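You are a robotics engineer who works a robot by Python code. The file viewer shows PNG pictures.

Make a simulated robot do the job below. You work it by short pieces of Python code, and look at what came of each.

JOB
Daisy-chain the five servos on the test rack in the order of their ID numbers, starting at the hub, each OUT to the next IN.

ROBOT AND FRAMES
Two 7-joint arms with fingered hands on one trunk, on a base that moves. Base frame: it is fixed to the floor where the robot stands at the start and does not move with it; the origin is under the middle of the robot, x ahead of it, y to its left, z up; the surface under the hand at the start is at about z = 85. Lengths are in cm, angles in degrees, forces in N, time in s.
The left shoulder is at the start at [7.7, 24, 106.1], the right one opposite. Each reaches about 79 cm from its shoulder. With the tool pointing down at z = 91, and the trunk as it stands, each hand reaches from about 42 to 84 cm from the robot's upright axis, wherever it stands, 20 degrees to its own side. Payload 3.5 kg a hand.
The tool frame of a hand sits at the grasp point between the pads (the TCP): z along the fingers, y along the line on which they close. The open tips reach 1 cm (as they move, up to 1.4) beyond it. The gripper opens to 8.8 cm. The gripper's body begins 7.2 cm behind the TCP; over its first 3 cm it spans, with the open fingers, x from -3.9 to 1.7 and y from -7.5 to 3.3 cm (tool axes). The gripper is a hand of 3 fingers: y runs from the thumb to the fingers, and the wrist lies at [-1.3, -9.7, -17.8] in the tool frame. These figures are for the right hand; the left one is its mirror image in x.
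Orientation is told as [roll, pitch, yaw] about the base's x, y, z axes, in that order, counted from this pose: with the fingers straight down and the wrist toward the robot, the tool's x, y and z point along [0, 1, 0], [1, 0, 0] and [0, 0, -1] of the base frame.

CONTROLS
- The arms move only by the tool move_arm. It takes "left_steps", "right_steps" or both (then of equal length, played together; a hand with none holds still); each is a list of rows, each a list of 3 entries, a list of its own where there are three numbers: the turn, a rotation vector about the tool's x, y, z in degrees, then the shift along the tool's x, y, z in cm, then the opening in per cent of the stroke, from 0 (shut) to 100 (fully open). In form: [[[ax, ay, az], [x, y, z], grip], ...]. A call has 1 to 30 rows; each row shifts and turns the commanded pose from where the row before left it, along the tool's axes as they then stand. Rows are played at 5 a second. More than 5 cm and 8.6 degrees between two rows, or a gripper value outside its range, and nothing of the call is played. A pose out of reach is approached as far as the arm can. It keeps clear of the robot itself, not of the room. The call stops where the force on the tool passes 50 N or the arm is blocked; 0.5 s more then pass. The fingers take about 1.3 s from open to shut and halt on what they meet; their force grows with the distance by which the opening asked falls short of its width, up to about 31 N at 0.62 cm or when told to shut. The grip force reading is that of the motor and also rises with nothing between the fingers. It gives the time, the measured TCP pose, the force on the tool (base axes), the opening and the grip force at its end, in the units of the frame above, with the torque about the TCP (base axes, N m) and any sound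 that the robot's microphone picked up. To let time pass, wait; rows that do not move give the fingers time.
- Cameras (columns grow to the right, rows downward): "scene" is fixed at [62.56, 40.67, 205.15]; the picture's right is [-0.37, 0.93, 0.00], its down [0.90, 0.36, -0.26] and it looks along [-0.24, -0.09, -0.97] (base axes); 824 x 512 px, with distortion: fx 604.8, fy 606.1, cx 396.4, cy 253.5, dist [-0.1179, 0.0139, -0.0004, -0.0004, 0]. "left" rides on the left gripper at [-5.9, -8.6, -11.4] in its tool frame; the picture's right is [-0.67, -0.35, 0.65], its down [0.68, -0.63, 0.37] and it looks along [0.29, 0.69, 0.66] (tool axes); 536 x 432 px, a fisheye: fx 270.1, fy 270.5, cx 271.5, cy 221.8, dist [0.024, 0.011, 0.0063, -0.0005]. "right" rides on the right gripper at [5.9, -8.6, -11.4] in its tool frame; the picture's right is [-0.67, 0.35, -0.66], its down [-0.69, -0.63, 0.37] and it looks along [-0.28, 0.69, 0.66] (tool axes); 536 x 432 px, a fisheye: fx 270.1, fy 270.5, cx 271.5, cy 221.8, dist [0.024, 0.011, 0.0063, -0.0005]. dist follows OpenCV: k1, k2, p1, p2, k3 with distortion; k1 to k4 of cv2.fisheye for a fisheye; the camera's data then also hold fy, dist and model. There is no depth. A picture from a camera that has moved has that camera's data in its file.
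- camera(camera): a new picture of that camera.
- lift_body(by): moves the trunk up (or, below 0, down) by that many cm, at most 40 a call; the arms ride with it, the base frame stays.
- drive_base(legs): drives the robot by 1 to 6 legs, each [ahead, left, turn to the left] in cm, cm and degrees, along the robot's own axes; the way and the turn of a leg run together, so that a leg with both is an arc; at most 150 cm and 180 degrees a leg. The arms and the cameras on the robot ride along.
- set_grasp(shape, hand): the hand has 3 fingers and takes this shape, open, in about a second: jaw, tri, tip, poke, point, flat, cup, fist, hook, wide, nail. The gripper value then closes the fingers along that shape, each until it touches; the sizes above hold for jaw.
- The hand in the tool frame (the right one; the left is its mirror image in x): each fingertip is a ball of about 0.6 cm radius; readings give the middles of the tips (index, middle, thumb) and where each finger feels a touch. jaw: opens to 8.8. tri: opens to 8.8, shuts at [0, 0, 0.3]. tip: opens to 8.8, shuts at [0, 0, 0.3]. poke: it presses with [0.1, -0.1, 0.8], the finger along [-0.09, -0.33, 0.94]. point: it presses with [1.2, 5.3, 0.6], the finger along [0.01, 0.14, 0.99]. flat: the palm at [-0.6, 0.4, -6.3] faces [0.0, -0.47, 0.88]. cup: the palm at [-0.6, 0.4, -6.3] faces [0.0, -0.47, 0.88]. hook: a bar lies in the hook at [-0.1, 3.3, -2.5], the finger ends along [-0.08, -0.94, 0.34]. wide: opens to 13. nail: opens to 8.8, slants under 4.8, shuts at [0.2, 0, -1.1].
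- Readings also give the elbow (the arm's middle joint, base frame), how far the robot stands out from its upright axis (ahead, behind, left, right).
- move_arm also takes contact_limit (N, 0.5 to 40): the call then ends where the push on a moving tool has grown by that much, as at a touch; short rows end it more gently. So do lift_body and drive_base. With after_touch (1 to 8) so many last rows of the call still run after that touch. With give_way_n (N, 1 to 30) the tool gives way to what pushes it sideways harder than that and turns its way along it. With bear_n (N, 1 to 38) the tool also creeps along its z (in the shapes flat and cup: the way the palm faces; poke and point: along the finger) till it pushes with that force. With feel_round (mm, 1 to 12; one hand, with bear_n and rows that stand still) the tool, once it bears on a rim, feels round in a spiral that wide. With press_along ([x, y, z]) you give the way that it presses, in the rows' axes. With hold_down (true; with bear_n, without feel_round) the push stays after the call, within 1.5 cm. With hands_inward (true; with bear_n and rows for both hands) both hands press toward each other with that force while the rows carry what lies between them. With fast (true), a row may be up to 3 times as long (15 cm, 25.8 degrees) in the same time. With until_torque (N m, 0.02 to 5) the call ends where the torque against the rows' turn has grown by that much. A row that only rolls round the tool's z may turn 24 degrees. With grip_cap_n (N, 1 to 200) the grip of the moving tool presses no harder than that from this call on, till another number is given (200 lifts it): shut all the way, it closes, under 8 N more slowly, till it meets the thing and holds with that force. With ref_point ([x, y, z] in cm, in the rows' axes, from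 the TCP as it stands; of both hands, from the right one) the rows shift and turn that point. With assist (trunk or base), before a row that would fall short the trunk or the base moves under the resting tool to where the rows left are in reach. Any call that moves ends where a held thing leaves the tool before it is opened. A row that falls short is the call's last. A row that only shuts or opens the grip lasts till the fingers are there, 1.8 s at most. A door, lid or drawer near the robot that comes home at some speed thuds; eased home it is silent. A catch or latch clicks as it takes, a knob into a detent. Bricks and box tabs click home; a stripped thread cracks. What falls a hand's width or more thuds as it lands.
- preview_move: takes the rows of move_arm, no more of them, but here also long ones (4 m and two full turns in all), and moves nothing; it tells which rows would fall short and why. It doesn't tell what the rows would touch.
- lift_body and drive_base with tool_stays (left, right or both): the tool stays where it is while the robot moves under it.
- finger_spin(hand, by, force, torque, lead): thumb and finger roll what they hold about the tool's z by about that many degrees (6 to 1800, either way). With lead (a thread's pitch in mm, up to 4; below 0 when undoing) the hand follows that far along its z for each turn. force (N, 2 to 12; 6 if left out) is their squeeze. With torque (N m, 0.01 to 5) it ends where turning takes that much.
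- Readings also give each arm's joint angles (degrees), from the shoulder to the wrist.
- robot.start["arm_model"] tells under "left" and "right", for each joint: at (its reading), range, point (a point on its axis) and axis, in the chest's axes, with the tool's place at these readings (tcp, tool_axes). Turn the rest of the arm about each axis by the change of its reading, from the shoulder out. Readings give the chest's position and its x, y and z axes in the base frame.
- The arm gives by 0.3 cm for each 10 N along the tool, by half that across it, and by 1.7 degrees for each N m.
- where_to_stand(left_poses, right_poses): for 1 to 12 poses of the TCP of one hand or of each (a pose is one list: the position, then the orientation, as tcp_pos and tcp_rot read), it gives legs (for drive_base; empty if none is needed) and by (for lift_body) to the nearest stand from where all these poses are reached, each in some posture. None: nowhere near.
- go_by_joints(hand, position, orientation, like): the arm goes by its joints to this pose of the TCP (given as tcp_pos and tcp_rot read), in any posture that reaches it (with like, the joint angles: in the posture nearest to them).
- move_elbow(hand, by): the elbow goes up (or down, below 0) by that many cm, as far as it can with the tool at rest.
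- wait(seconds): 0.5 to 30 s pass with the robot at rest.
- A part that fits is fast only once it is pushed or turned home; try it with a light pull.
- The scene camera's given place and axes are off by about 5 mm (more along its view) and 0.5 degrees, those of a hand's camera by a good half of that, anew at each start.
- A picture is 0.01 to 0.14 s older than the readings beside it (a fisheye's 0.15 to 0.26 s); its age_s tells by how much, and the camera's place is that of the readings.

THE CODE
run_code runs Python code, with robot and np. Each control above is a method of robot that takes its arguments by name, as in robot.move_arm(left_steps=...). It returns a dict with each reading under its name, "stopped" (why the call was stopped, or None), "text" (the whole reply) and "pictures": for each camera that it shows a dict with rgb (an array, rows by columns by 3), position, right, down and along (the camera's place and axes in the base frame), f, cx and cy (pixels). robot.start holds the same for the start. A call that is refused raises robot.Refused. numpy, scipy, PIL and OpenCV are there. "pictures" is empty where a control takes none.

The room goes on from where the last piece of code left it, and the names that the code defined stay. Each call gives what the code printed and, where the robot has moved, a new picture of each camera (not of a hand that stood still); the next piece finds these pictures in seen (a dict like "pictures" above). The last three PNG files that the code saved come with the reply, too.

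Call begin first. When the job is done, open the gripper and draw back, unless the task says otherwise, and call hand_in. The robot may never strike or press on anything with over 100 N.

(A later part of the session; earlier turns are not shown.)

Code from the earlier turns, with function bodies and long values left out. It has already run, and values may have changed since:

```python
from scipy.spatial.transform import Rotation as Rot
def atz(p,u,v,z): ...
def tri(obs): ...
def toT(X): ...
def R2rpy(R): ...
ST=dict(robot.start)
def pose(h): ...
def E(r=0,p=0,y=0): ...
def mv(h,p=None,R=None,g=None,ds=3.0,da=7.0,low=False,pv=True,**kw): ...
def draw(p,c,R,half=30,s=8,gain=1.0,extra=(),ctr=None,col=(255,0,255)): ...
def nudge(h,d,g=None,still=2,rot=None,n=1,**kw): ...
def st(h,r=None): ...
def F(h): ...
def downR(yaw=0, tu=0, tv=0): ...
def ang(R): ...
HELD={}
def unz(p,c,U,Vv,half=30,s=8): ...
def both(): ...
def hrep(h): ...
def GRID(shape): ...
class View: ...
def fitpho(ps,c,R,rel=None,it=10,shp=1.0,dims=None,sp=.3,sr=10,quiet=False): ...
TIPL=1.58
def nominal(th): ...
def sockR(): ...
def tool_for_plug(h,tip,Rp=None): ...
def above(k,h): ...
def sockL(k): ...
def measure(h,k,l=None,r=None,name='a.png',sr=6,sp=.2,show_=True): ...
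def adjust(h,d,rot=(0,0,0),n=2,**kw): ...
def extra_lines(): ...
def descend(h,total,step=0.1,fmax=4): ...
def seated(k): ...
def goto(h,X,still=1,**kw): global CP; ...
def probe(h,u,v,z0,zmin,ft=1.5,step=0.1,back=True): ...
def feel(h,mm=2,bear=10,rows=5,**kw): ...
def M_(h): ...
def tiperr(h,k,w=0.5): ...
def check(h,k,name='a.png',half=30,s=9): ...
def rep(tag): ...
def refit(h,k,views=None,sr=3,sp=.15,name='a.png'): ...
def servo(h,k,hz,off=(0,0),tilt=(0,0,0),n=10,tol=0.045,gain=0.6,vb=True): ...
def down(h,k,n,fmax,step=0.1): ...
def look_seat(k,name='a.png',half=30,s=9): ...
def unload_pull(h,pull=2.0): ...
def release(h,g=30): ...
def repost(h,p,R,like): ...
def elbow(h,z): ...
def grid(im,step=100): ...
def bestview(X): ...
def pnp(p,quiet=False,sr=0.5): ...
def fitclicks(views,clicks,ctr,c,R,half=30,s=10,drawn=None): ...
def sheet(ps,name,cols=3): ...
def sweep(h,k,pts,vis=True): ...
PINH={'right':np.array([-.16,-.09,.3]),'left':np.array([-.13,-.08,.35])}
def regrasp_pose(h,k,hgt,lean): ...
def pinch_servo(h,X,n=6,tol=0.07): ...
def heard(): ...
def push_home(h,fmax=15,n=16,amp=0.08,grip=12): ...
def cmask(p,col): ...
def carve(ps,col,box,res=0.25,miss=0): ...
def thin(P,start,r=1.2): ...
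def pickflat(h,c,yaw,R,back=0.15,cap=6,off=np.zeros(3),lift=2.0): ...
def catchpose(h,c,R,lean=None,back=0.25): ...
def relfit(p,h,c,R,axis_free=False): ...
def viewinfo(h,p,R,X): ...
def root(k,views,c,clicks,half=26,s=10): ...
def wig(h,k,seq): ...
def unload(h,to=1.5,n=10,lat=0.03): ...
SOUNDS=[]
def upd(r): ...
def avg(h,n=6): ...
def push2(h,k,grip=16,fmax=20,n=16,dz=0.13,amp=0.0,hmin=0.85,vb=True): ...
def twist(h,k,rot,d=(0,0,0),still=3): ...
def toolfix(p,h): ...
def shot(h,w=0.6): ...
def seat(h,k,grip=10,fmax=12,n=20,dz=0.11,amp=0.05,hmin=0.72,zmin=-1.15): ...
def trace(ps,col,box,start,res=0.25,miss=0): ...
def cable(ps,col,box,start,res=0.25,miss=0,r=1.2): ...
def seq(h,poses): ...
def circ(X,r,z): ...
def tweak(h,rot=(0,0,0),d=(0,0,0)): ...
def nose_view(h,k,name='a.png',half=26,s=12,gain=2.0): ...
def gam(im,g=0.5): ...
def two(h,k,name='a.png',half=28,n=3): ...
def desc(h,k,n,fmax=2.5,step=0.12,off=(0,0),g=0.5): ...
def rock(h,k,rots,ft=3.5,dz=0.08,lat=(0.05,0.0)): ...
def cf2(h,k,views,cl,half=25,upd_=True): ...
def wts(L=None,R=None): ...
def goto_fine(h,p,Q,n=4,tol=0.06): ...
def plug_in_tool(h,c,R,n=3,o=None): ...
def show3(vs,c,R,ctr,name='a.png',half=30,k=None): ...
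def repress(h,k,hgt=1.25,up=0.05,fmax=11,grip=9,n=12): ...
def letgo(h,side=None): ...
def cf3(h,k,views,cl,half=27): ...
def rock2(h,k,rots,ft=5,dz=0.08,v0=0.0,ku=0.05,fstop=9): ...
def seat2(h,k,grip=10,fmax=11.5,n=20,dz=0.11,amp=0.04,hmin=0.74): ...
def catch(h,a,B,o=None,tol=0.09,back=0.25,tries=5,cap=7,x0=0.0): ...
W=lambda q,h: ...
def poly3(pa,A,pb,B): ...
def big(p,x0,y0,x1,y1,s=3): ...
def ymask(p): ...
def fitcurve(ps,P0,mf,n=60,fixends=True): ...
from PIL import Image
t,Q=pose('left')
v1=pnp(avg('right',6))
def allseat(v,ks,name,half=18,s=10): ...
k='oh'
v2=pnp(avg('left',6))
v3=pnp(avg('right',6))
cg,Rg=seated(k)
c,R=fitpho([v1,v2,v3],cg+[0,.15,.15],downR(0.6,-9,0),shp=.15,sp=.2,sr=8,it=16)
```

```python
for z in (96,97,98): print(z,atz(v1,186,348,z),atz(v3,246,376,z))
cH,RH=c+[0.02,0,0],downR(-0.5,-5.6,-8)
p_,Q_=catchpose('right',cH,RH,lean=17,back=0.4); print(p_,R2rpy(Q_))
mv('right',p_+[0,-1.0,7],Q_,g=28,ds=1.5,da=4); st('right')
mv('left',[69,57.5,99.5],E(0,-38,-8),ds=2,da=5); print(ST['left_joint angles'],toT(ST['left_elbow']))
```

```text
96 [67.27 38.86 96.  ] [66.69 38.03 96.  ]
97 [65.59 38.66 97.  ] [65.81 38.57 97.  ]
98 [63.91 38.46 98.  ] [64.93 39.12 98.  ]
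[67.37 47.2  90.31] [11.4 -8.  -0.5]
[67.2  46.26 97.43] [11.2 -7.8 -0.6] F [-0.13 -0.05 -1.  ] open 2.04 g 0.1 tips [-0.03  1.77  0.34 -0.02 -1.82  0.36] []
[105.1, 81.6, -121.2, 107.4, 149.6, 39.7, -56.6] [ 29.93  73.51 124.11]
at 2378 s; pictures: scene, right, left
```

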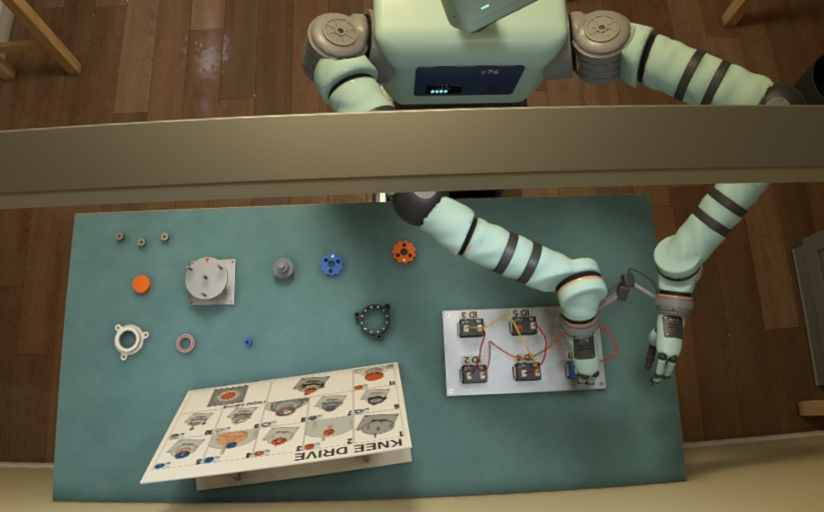

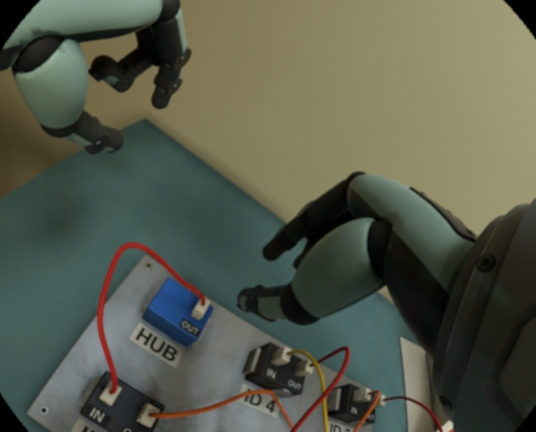

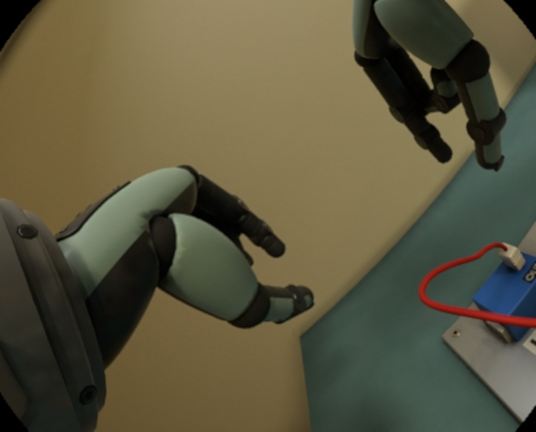

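```python
Xs=above(k,0.8)
for p,e in [((69.5,57,99),(0,-30,-42)),((69.5,57,98.5),(0,-34,-48)),((70,57,98),(-8,-32,-40))]: viewinfo('left',p,E(*e),Xs)
mv('left',[69.5,57.3,99],E(0,-32,-45),ds=2,da=5); st('left'); print(ST['left_joint angles'],toT(ST['left_elbow']))
```

```text
cam [ 55.8  61.4 104.6] dist 24.0 px [435. 234.] exit [-0.63 -0.11  0.77]
cam [ 56.1  63.1 103.1] dist 24.1 px [428. 237.] exit [-0.67 -0.    0.74]
cam [ 56.8  62.6 103.7] dist 23.7 px [430. 245.] exit [-0.59  0.    0.81]
[69.54 57.35 99.04] [ -0.1 -31.9 -44.9] F [ 0.33 -0.25 -0.5 ] open 2.49 g 0.2 tips [-0.15  1.81  0.27  0.   -1.94  0.37] []
[50.0, 68.7, -34.3, 77.6, 138.0, -45.1, -43.2] [ 29.    74.6  108.54]
at 2381 s; pictures: scene, left
```

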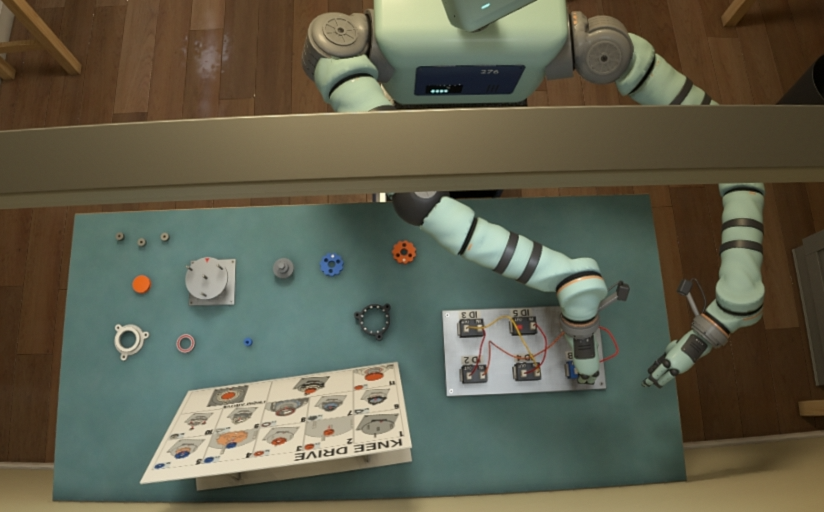

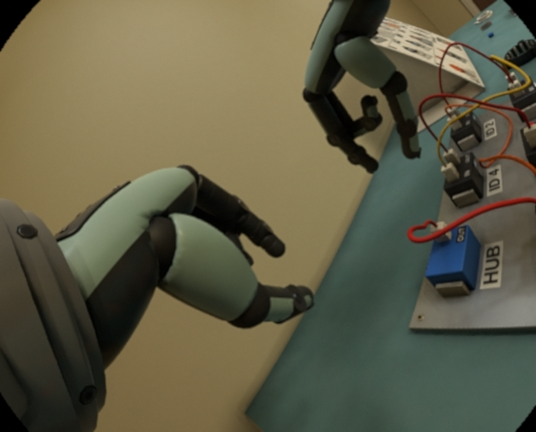

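```python
mv('left',[69.1,57.3,100.8],E(0,-37,-30),ds=2,da=5)
mv('right',p_+[0,-1.0,3.2],Q_,ds=1.2); print(F('right'))
q=pnp(avg('right',3)); l=pnp(avg('left',3))
c2,R2=fitpho([v1,v2,v3,q],cH,RH,shp=.15,sp=.15,sr=5,it=12); print(c2-cg,ang(R2))
Image.fromarray(np.hstack([l['rgb'],q['rgb']])).save('b.png'); show3([l,q],c2,R2,cg,half=25)
```

```text
[ 0.51 -0.33  0.1 ]
pnp right ['Toh', 'Ti2', 'Ti4', 'To4'] [ 0.01 -0.09 -0.01  0.06 -0.    0.02] rms 0.09
pnp left ['Ti4'] [-0.02 -0.06  0.05 -0.06  0.02 -0.01] rms 0.03
shifts [-0.  -0.  -0.   0.1  0.  -0.1  0.1  0.1] 
[-0.13  0.16  0.12] [-5.43 -8.75  0.12]
at 2385 s; pictures: scene, right, left, b.png, a.png
```

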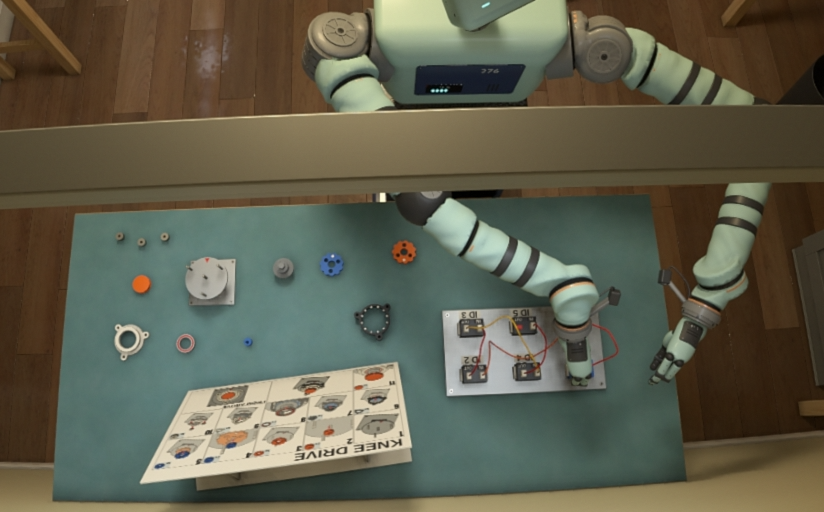

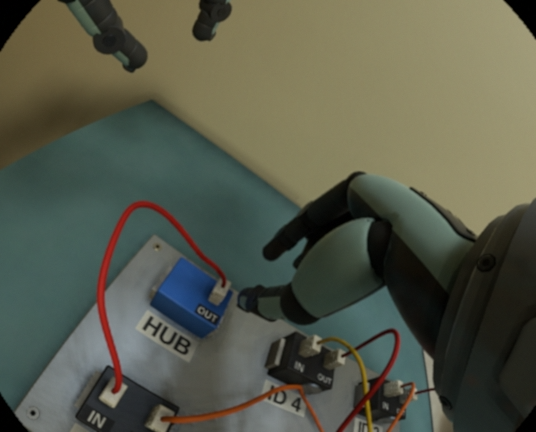

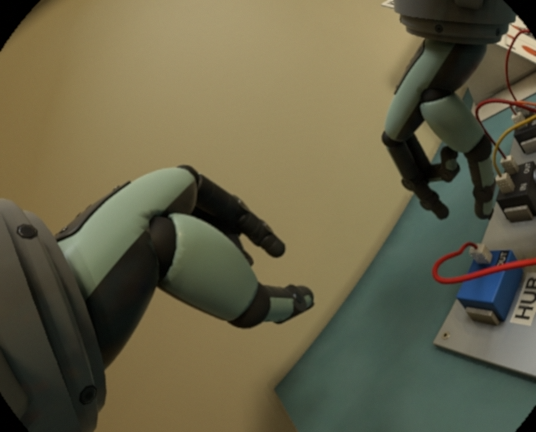

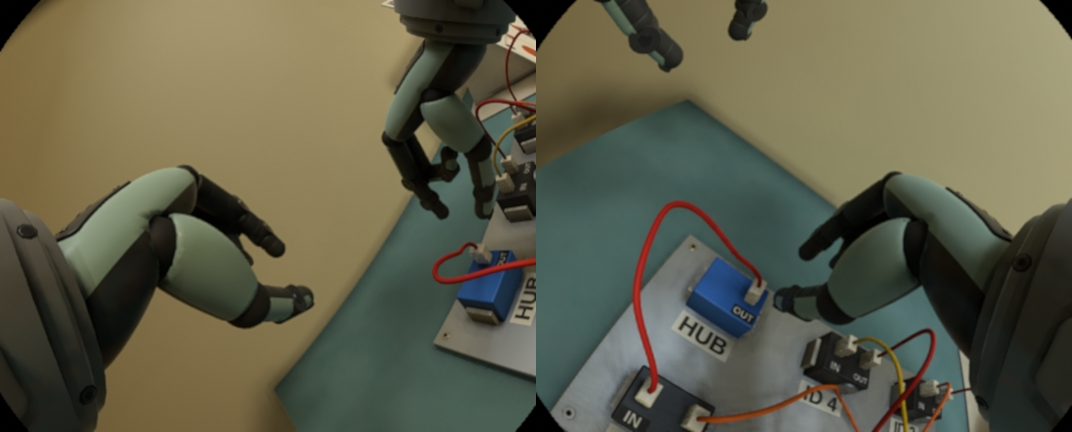

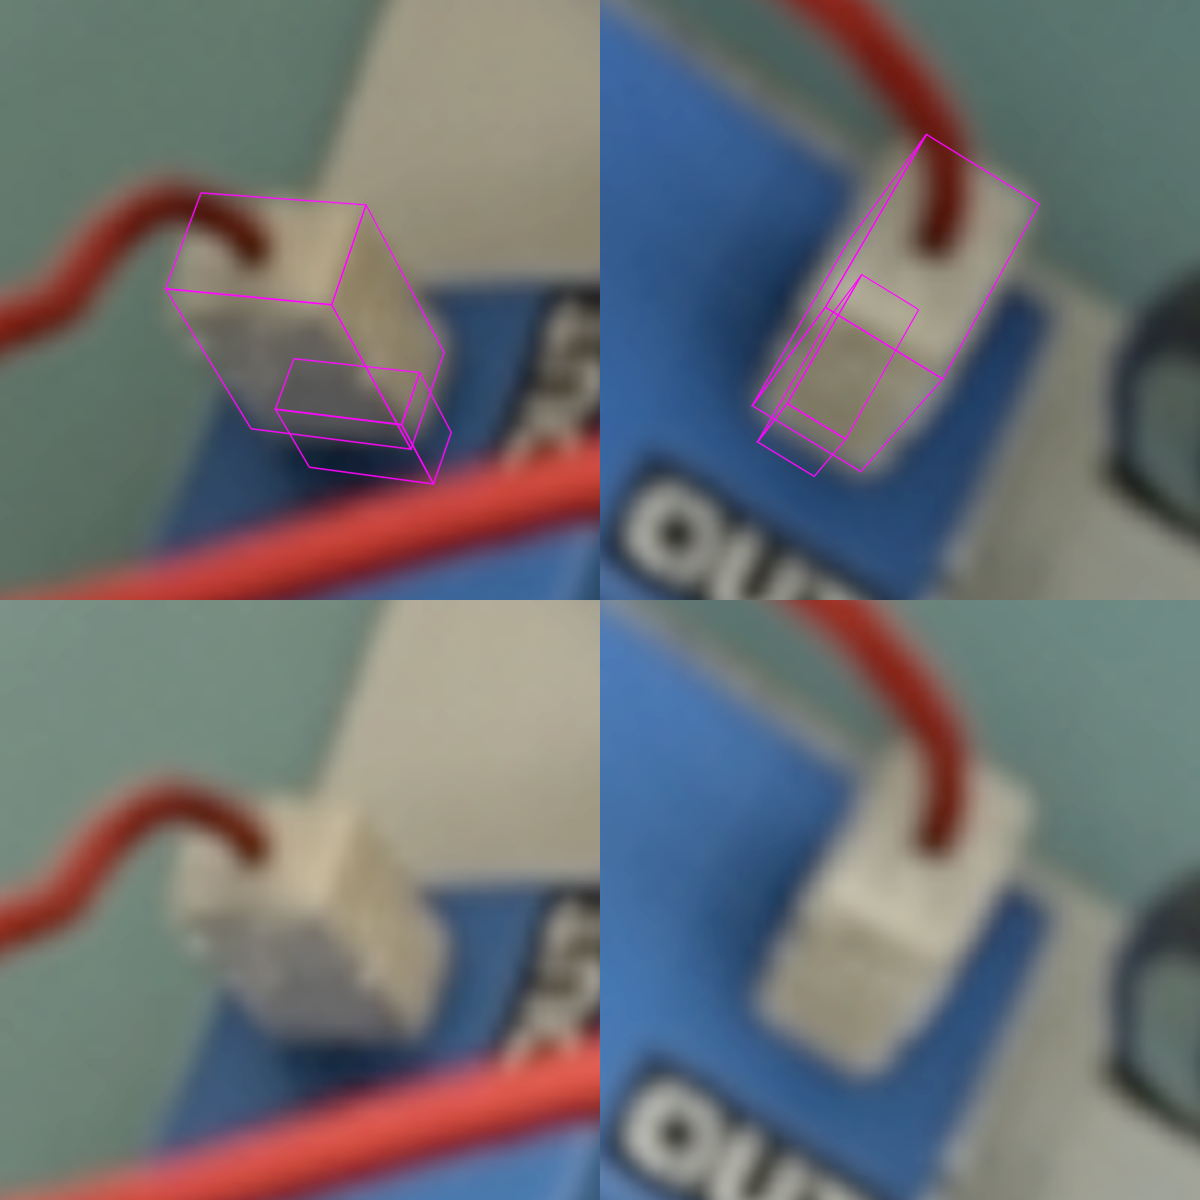

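```python
cH,RH=c2,R2
X=cH-0.35*RH[:,2]; print(X-above(k,0))
mv('right',p_+[0,-0.7,1.3],Q_,ds=.8,low=True); print(F('right'))
pinch_servo('right',X+[0,0,0.3],n=3,tol=.15); print(F('right'))
pinch_servo('right',X,n=6,tol=.05); st('right')
q=pnp(avg('right',3)); l=pnp(avg('left',3)); show3([l,q],cH,RH,cg,half=30)
```

```text
[-0.18  0.19  1.3 ]
[-0.14  0.17 -0.5 ]
pinch err [ 0.2  -0.76  0.93]
pnp right ['Ti4', 'To4'] [ 0.04  0.03 -0.03  0.01 -0.    0.03] rms 0.06
pinch err [ 0.01 -0.1   0.13]
[-1.41 -0.48 -0.4 ]
pnp right ['Ti4', 'To4'] [ 0.04  0.04 -0.04  0.02 -0.    0.02] rms 0.06
pinch err [ 0.01 -0.1   0.43]
pnp right ['Ti4', 'To4'] [ 0.03 -0.02  0.03 -0.01 -0.    0.02] rms 0.04
pinch err [0.06 0.   0.05]
pnp right ['Ti4', 'To4'] [ 0.04 -0.01  0.03 -0.01 -0.    0.02] rms 0.04
pinch err [0.06 0.01 0.05]
pinch err [-0.09  0.06  0.11]
pnp right ['Ti4', 'To4'] [ 0.14  0.03  0.   -0.   -0.    0.02] rms 0.03
pinch err [ 0.03 -0.15 -0.15]
pnp right ['Ti4', 'To4'] [-0.05 -0.06  0.02 -0.01  0.   -0.  ] rms 0.03
pinch err [0.02 0.08 0.02]
[67.37 47.18 90.29] [11.  -7.8 -0.7] F [ 0.26  0.1  -0.1 ] open 2.04 g 0.0 tips [-0.03  1.77  0.34 -0.02 -1.82  0.36] []
pnp right ['Ti4', 'To4'] [-0.05 -0.06  0.02 -0.01  0.   -0.  ] rms 0.04
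pnp left ['Ti4'] [-0.02 -0.05  0.05 -0.05  0.01 -0.01] rms 0.02
at 2395 s; pictures: scene, right, a.png
```

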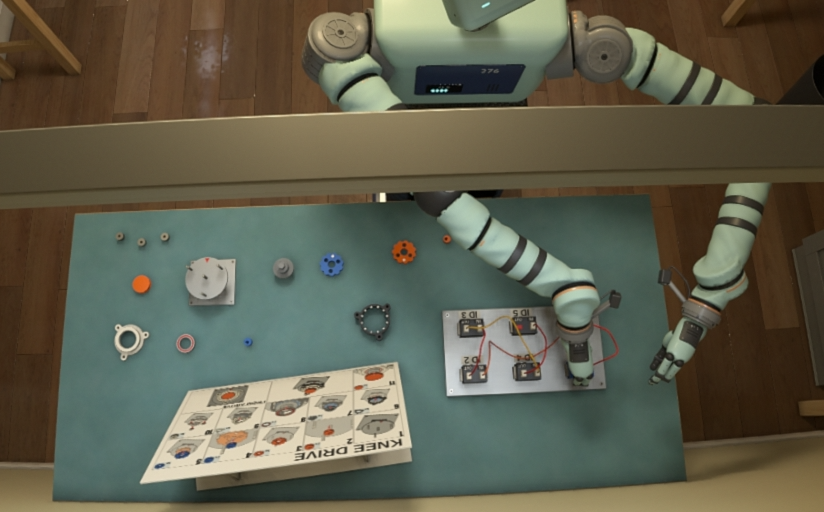

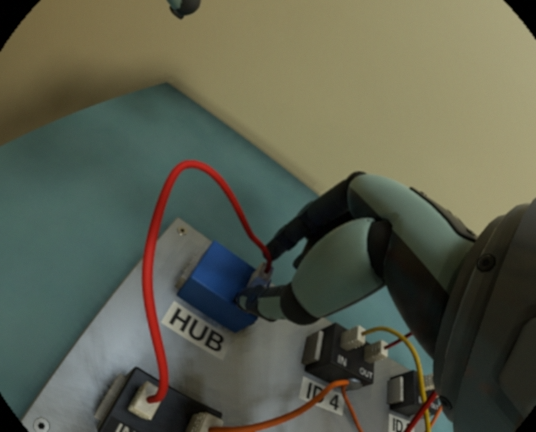

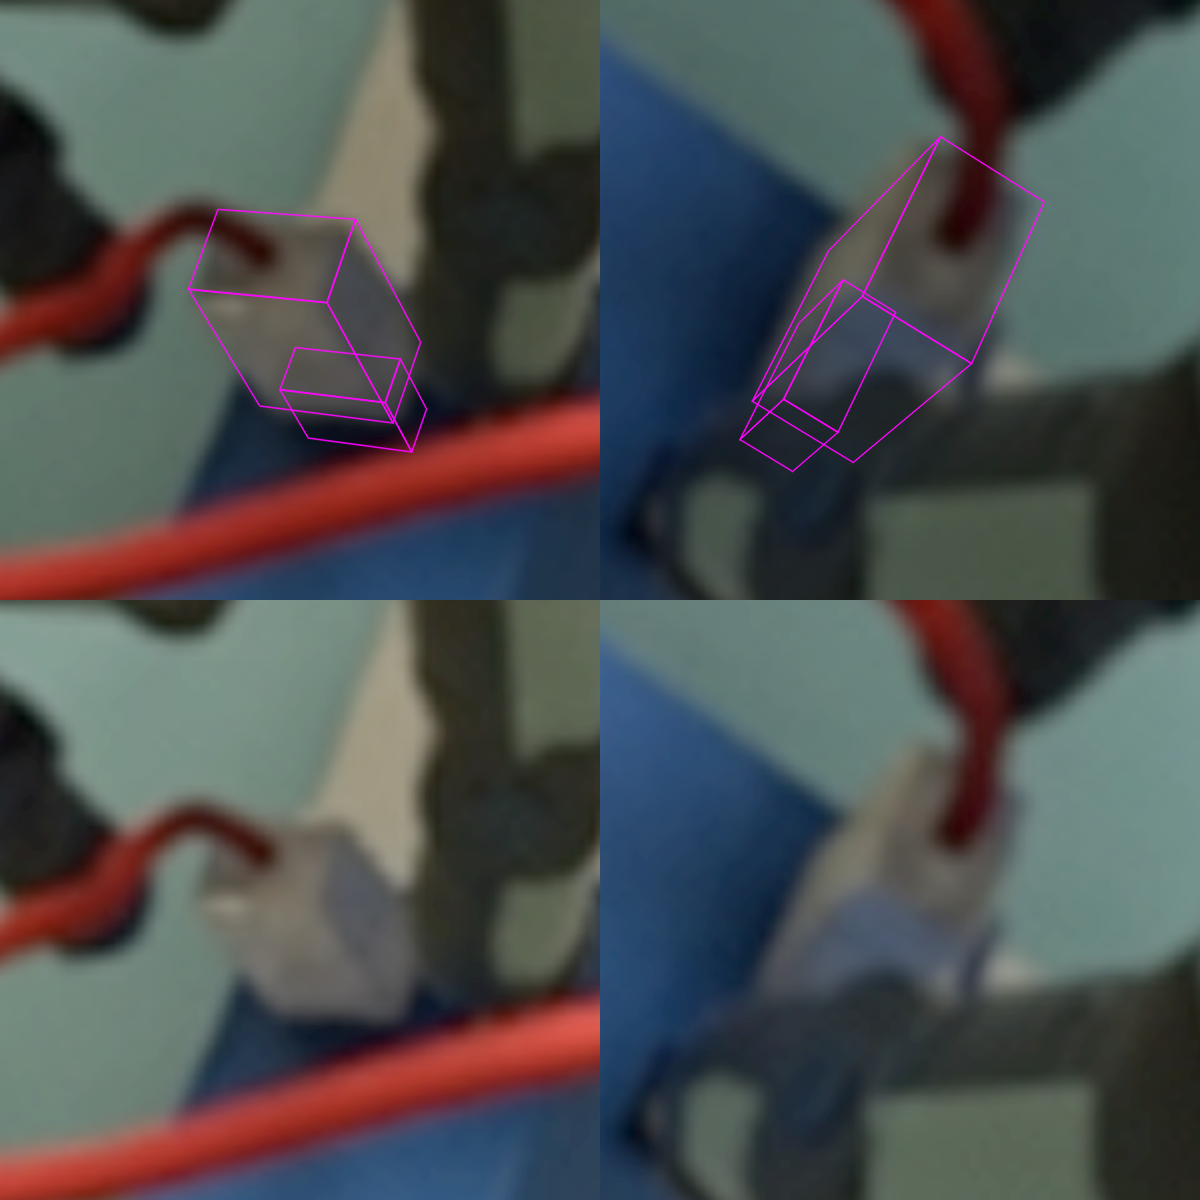

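```python
nudge('right',[0,0,0],g=0,still=6,grip_cap_n=7); st('right')
q=pnp(shot('right',0.5),True); t,Q=toolfix(q,'right'); HELD['right']=(Q.T@(cH+[0,0.02,0]-t),Q.T@RH)
nudge('right',[0,0,-0.1],still=4); print(F('right'))
Xp=above(k,-0.1)
for i in range(4):
    t,Q=pose('right'); rot=np.array([5.4,8.3,0.4])/4; Rr=Rot.from_rotvec(np.radians(rot)).as_matrix(); f=F('right')
    r_=nudge('right',Xp+Rr@(t-Xp)-t+[np.clip(f[0]*.03,-.05,.05),np.clip(f[1]*.03,-.05,.05),-0.08 if f[2]<4 else 0],rot=rot,n=1,still=4); e,a,_,_=tiperr('right',k,0); print('tip',e,a.round(1),'F',F('right'))
    if F('right')[2]>9: break
lq,rq=look_seat(k,half=28,s=10)
```

```text
[67.35 47.18 90.26] [11.  -7.7 -0.7] F [-0.38 -0.2  -0.05] open 0.65 g 7.3 tips [ 0.    1.01  0.32  0.05 -0.97  0.27] ['right_touch: [[0.0, 0.55, 0.31], -, [-0.02, -0.64, 0.33]]']
[-0.34 -0.26  0.73]
tip [ 0.04  0.03 -0.69] [-3.8 -7.  -0.5] F [-0.36 -0.82  2.2 ]
tip [ 0.04 -0.01 -0.71] [-2.6 -5.  -0.4] F [-0.17  0.62  2.8 ]
tip [ 0.06  0.02 -0.77] [-1.1 -3.  -0.5] F [-0.33  0.25  4.6 ]
tip [ 0.06  0.09 -0.8 ] [-1.1 -2.5 -0.4] F [0.49 0.88 5.4 ]
pnp left ['Ti4'] [-0.03 -0.07  0.06 -0.06  0.02 -0.01] rms 0.03
at 2404 s; pictures: scene, right, a.png
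```

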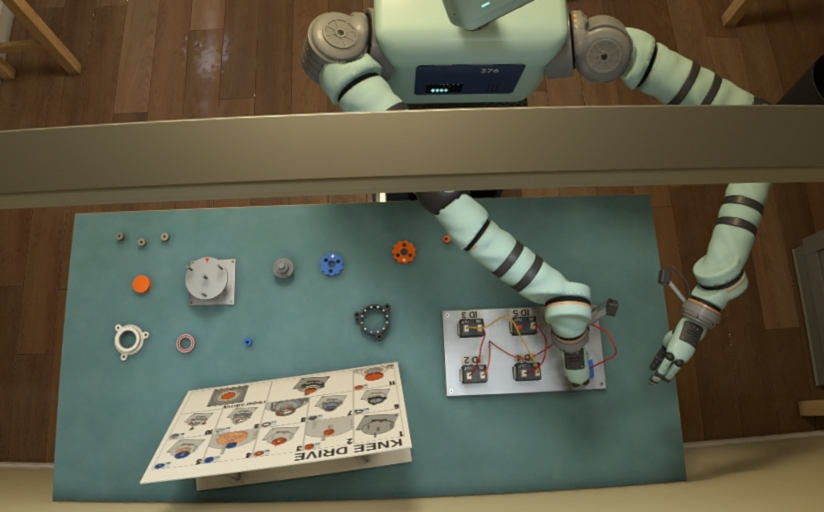

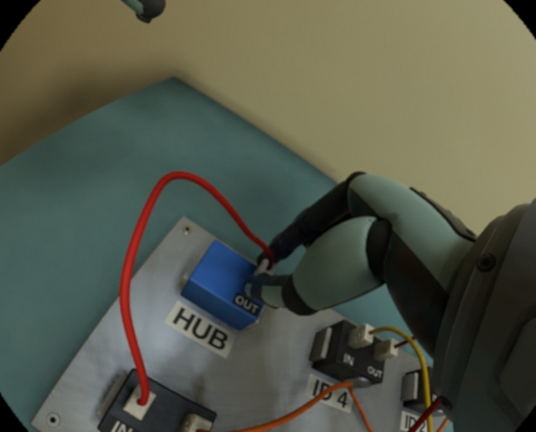

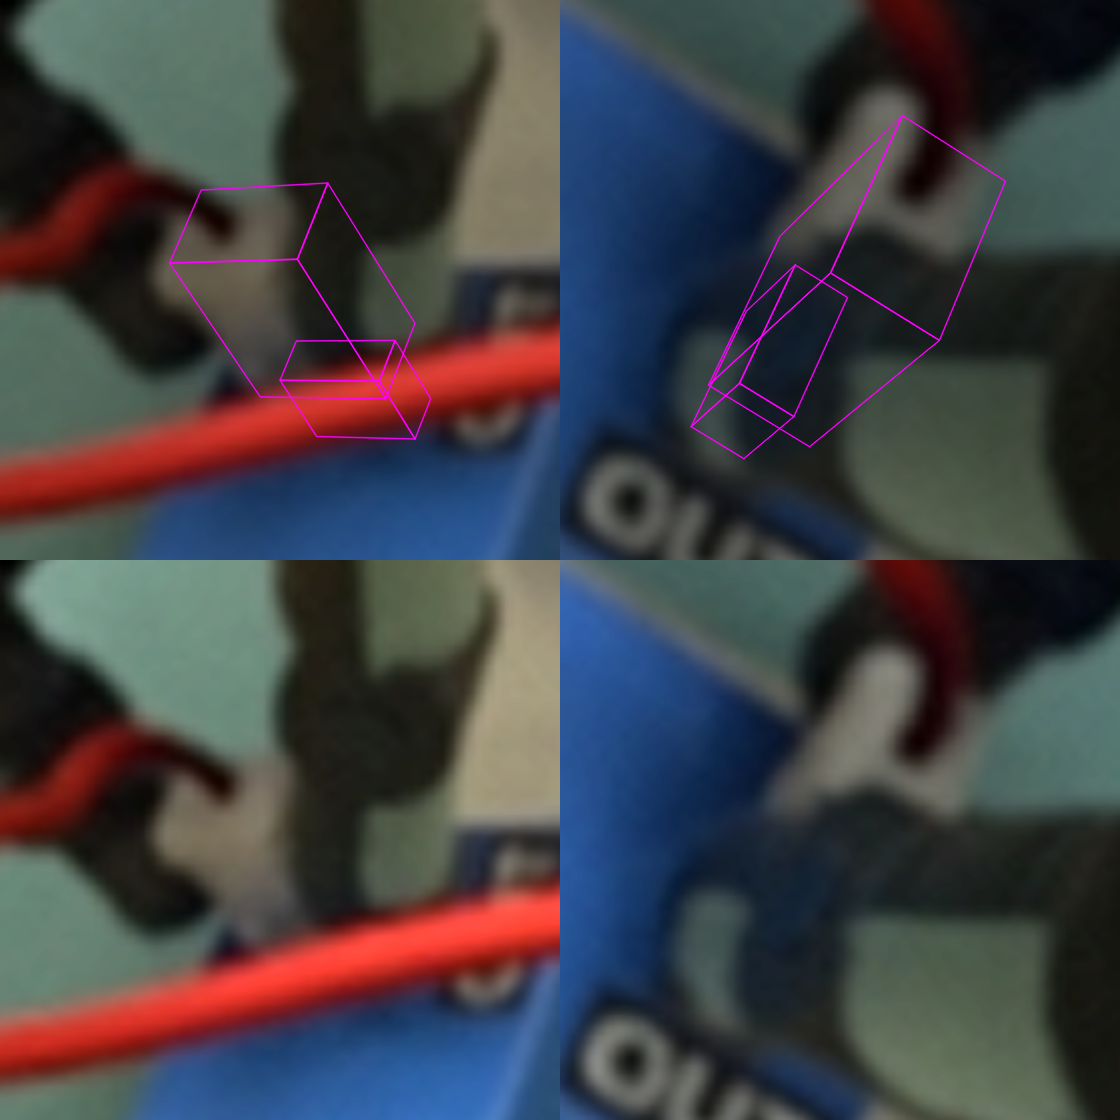

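```python
print(ST['right_joint angles'],toT(ST['right_elbow'])); st('right'); print(r_['text'][:600])
cs=seated(k)[0]
X_,res=tri([unz(lq,cs,225,230,28,10),unz(rq,cs,357,192,28,10)]); print(X_-above(k,0),res)
t,Q=toolfix(rq,'right'); print(t+Q@PINH['right']-above(k,0),F('right'))
```

```text
[98.3, -12.5, -79.5, 21.2, 76.7, -56.9, 86.6] [ 37.65  20.59 111.54]
[67.41 47.2  90.06] [15.3 -1.2 -0.5] F [-0.94 -0.9   3.7 ] open 0.75 g 6.8 tips [ 0.06  0.93  0.34 -0.04 -1.05  0.28] []
clock: 2403.1
left_tcp_pos: [40.32, 80.26, 100.92]
left_tcp_rot: [0.3, -36.8, -6.8]
left_force: [-0.3, -1.0, 0.2]
left_mean force: [-0.1, 0.09, -0.09]
left_moment: [0.0, 0.0, 0.02]
left_opening: 2.49
left_gripper_force: 0.1
left_shape: tip
left_fingertips: [[-0.15, 1.81, 0.27], [0.68, -0.37, -4.02], [0.0, -1.94, 0.37]]
left_joint angles: [51.9, 79.7, -47.2, 93.4, 115.3, -13.4, -23.9]
left_elbow: [-6.61, 81.11, 112.89]
right_tcp_pos: [42.87, 70.27, 90.07]
right_tcp_rot: [15.3, -1.2, 23.1]
right_force: [0.1, 1.0, 5.4]
right_mean force: [-0.67, 0.0, 5.21]
right_moment: [0.02, 0.02, -0.01]
right_o
[0.13 0.11 1.74] [array([-0., -0.]), array([-0. ,  0.1])]
[0.01 0.17 1.11] [-0.94 -0.9   3.7 ]
at 2404 s; pictures: none, as the robot has not moved
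```

```python
n0=len(SOUNDS)
nudge('right',[0,0,0],still=1,grip_cap_n=10)
tg=np.array([-0.06,0.06])
for i in range(10):
    q=pnp(shot('right',0),True); t,Q=toolfix(q,'right'); hp=t+Q@PINH['right']-above(k,0); f=F('right'); print(i,'pinch',hp,'F',f)
    if f[2]>11 or hp[2]<0.75: break
    d=np.clip((tg-hp[:2])*.6,-.08,.08)
    nudge('right',[d[0],d[1],-0.11],still=4)
print(SOUNDS[n0:])
lq,rq=look_seat(k,half=28,s=10)
```

```text
0 pinch [-0.02  0.14  1.12] F [-0.32  1.01  3.2 ]
1 pinch [-0.06  0.13  1.11] F [0.53 0.97 5.7 ]
2 pinch [-0.06  0.02  1.01] F [1.36 0.61 6.3 ]
3 pinch [-0.02  0.08  0.96] F [-1.11  1.47  7.2 ]
4 pinch [-0.05  0.05  0.9 ] F [-0.34  0.48  8.6 ]
5 pinch [-0.06  0.04  0.84] F [-0.76  0.01 10.2 ]
pnp right ['Ti4', 'To4'] [-0.09 -0.03 -0.04  0.02  0.   -0.01] rms 0.07
6 pinch [-0.1   0.04  0.84] F [ 1.77  0.32 11.9 ]
[]
pnp left ['Ti4'] [-0.02 -0.   -0.01  0.01  0.01 -0.02] rms 0.01
pnp right ['Ti4', 'To4'] [-0.09 -0.02 -0.04  0.02  0.   -0.01] rms 0.06
at 2412 s; pictures: scene, right, a.png
```

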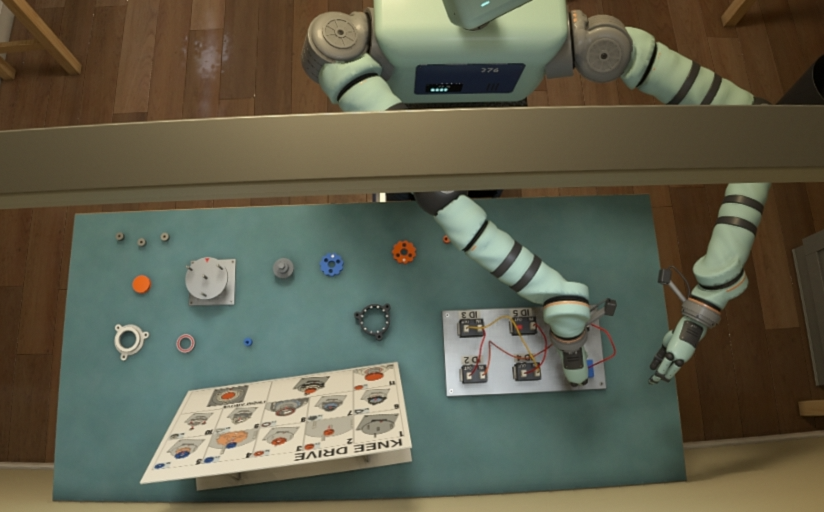

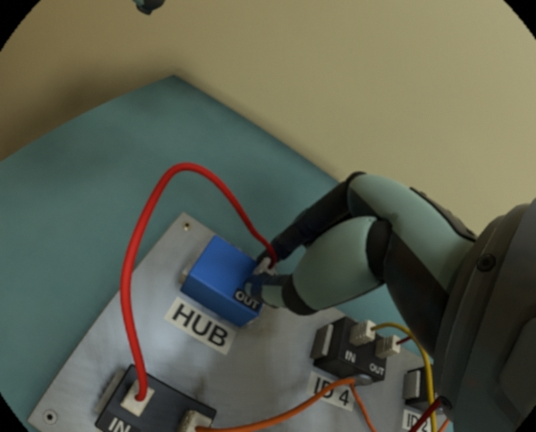

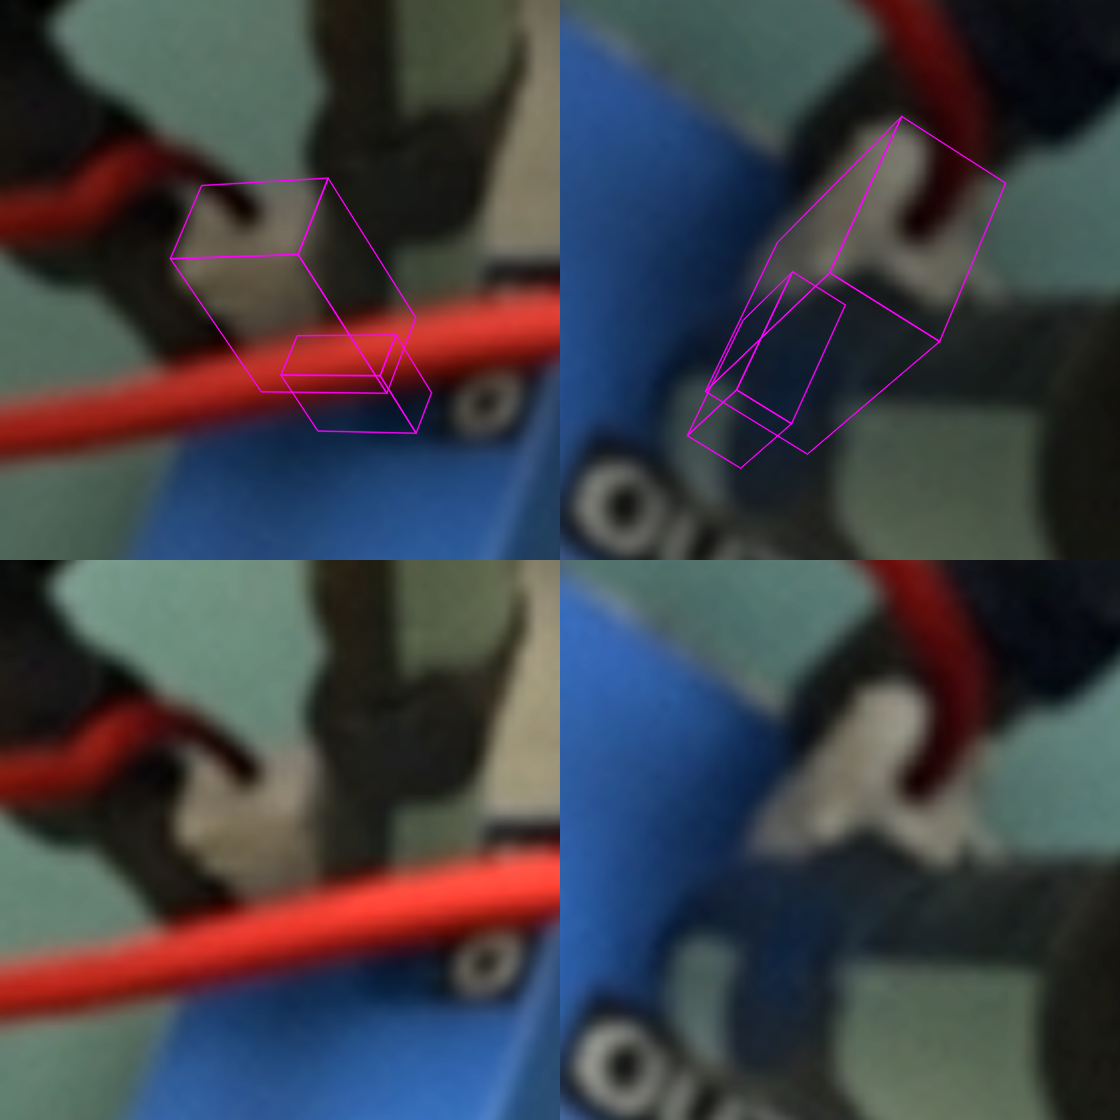

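```python
print(SOUNDS)
unload('right',to=4); nudge('right',[0,0,0],g=28,still=4); print(F('right'),ST['right_opening'])
t,Q=pose('right'); mv('right',t+[0,-0.9,1.5],ds=1,low=True); print(F('right')); mv('right',t+[-0.2,-1.3,3.6],ds=1.5,low=True); print(F('right'))
q=pnp(avg('right',3)); l=pnp(avg('left',3))
c3,R3=fitpho([l,q],cg,Rg,shp=.15,sp=.15,sr=6,it=12); print(c3-cg,ang(R3))
show3([l,q],cg,Rg,cg,half=25)
```

```text
[(1169.4, ['heard: pop']), (1226.4, ['heard: snap']), (1552.5, ['heard: snap']), (1713.5, ['heard: snap']), (1806.7, ['heard: snap']), (1980.0, ['heard: snap']), (2035.3, ['heard: snap']), (2276.5, ['heard: snap']), (2350.7, ['heard: snap'])]
[-0.66  0.54  8.69]; [0.56 0.39 4.53]; [-0.51  0.66  1.91]; 
[-0.22  0.18  0.5 ] 2.24
[0.21 0.23 0.1 ]
[ 0.81  0.85 -0.5 ]
pnp right ['LH', 'Toh', 'Ti1', 'Ti2', 'Ti4', 'To4'] [ 0.01 -0.04 -0.06  0.08  0.02  0.05] rms 0.11
pnp left ['Ti4'] [ 0.02  0.04 -0.03  0.04 -0.01  0.01] rms 0.02
shifts [-0.1  0.   0.   0.1] 
[ 0.03 -0.03 -0.1 ] [ 0.55 -4.45  2.2 ]
at 2419 s; pictures: scene, right, a.png
```

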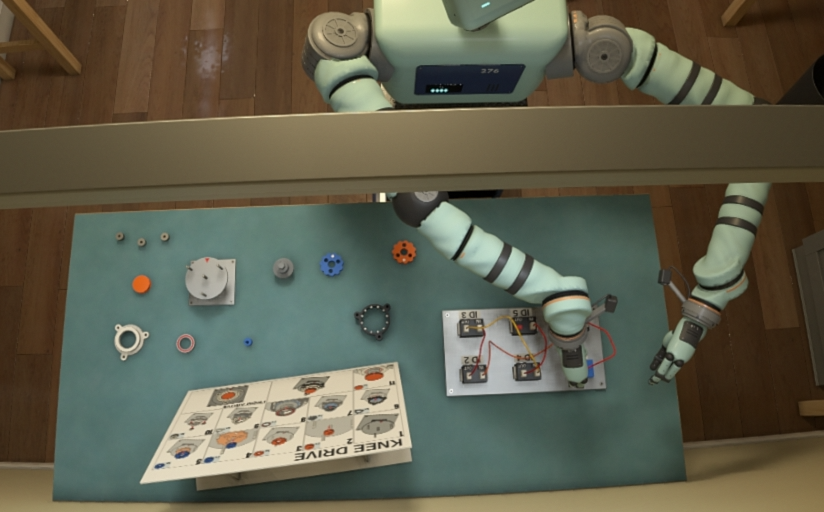

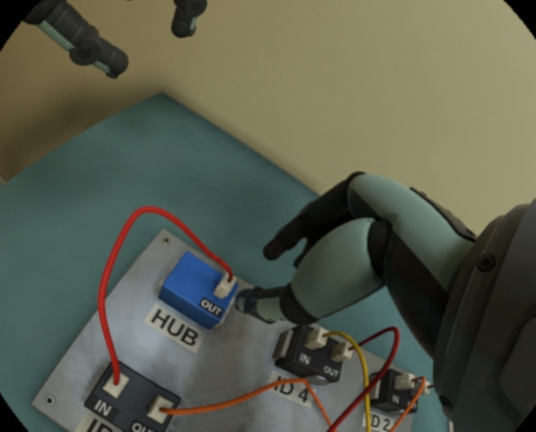

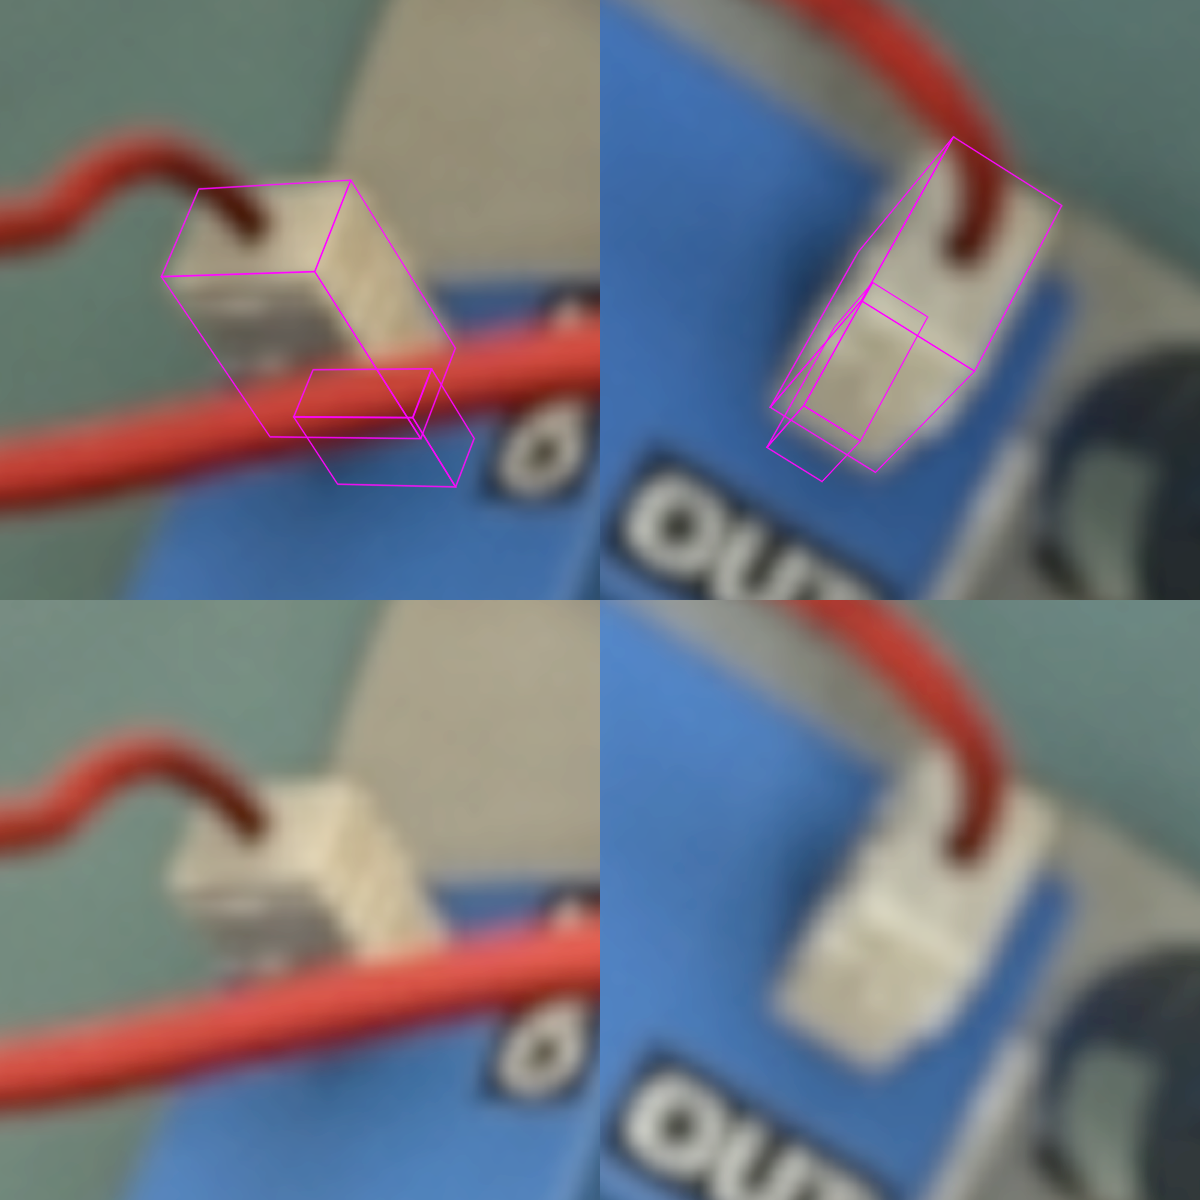

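```python
t,Q=pose('right'); mv('right',[67,45,101],Q,ds=2); mv('left',[66,58,104],E(-5,-32,-30),ds=2,da=5)
mv('right',[68,40,102.5],E(3,-35,22),g=8,ds=2,da=5); mv('right',[69,39,102],E(0,-44,30),ds=2,da=5); upd(robot.wait(seconds=10)); print(toT(ST['right_elbow']))
v1b=pnp(avg('right',6))
mv('right',[62,37,102],E(0,-40,36),ds=2,da=5)
v4=pnp(avg('right',6))
sheet([gam(draw(v,*seated(kk),gain=1.2,half=22,s=10),.8) for v,kk in ((v1b,'oh'),(v4,'oh'),(v4,'i1'),(v4,'o1'))]+[gam(draw(v,seated(kk)[0],None,gain=1.2,half=22,s=10),.8) for v,kk in ((v1b,'oh'),(v4,'oh'),(v4,'i1'),(v4,'o1'))],'a.png',4)
```

```text
[ 43.63   1.74 116.85]
pnp right ['Toh', 'Ti4'] [ 0.06  0.   -0.03 -0.04 -0.03  0.02] rms 0.06
pnp right ['LH', 'Toh', 'Ti1', 'To1', 'Ti4', 'Ti5'] [-0.13 -0.06 -0.11 -0.08  0.03 -0.01] rms 0.09
at 2438 s; pictures: scene, right, left, a.png
```

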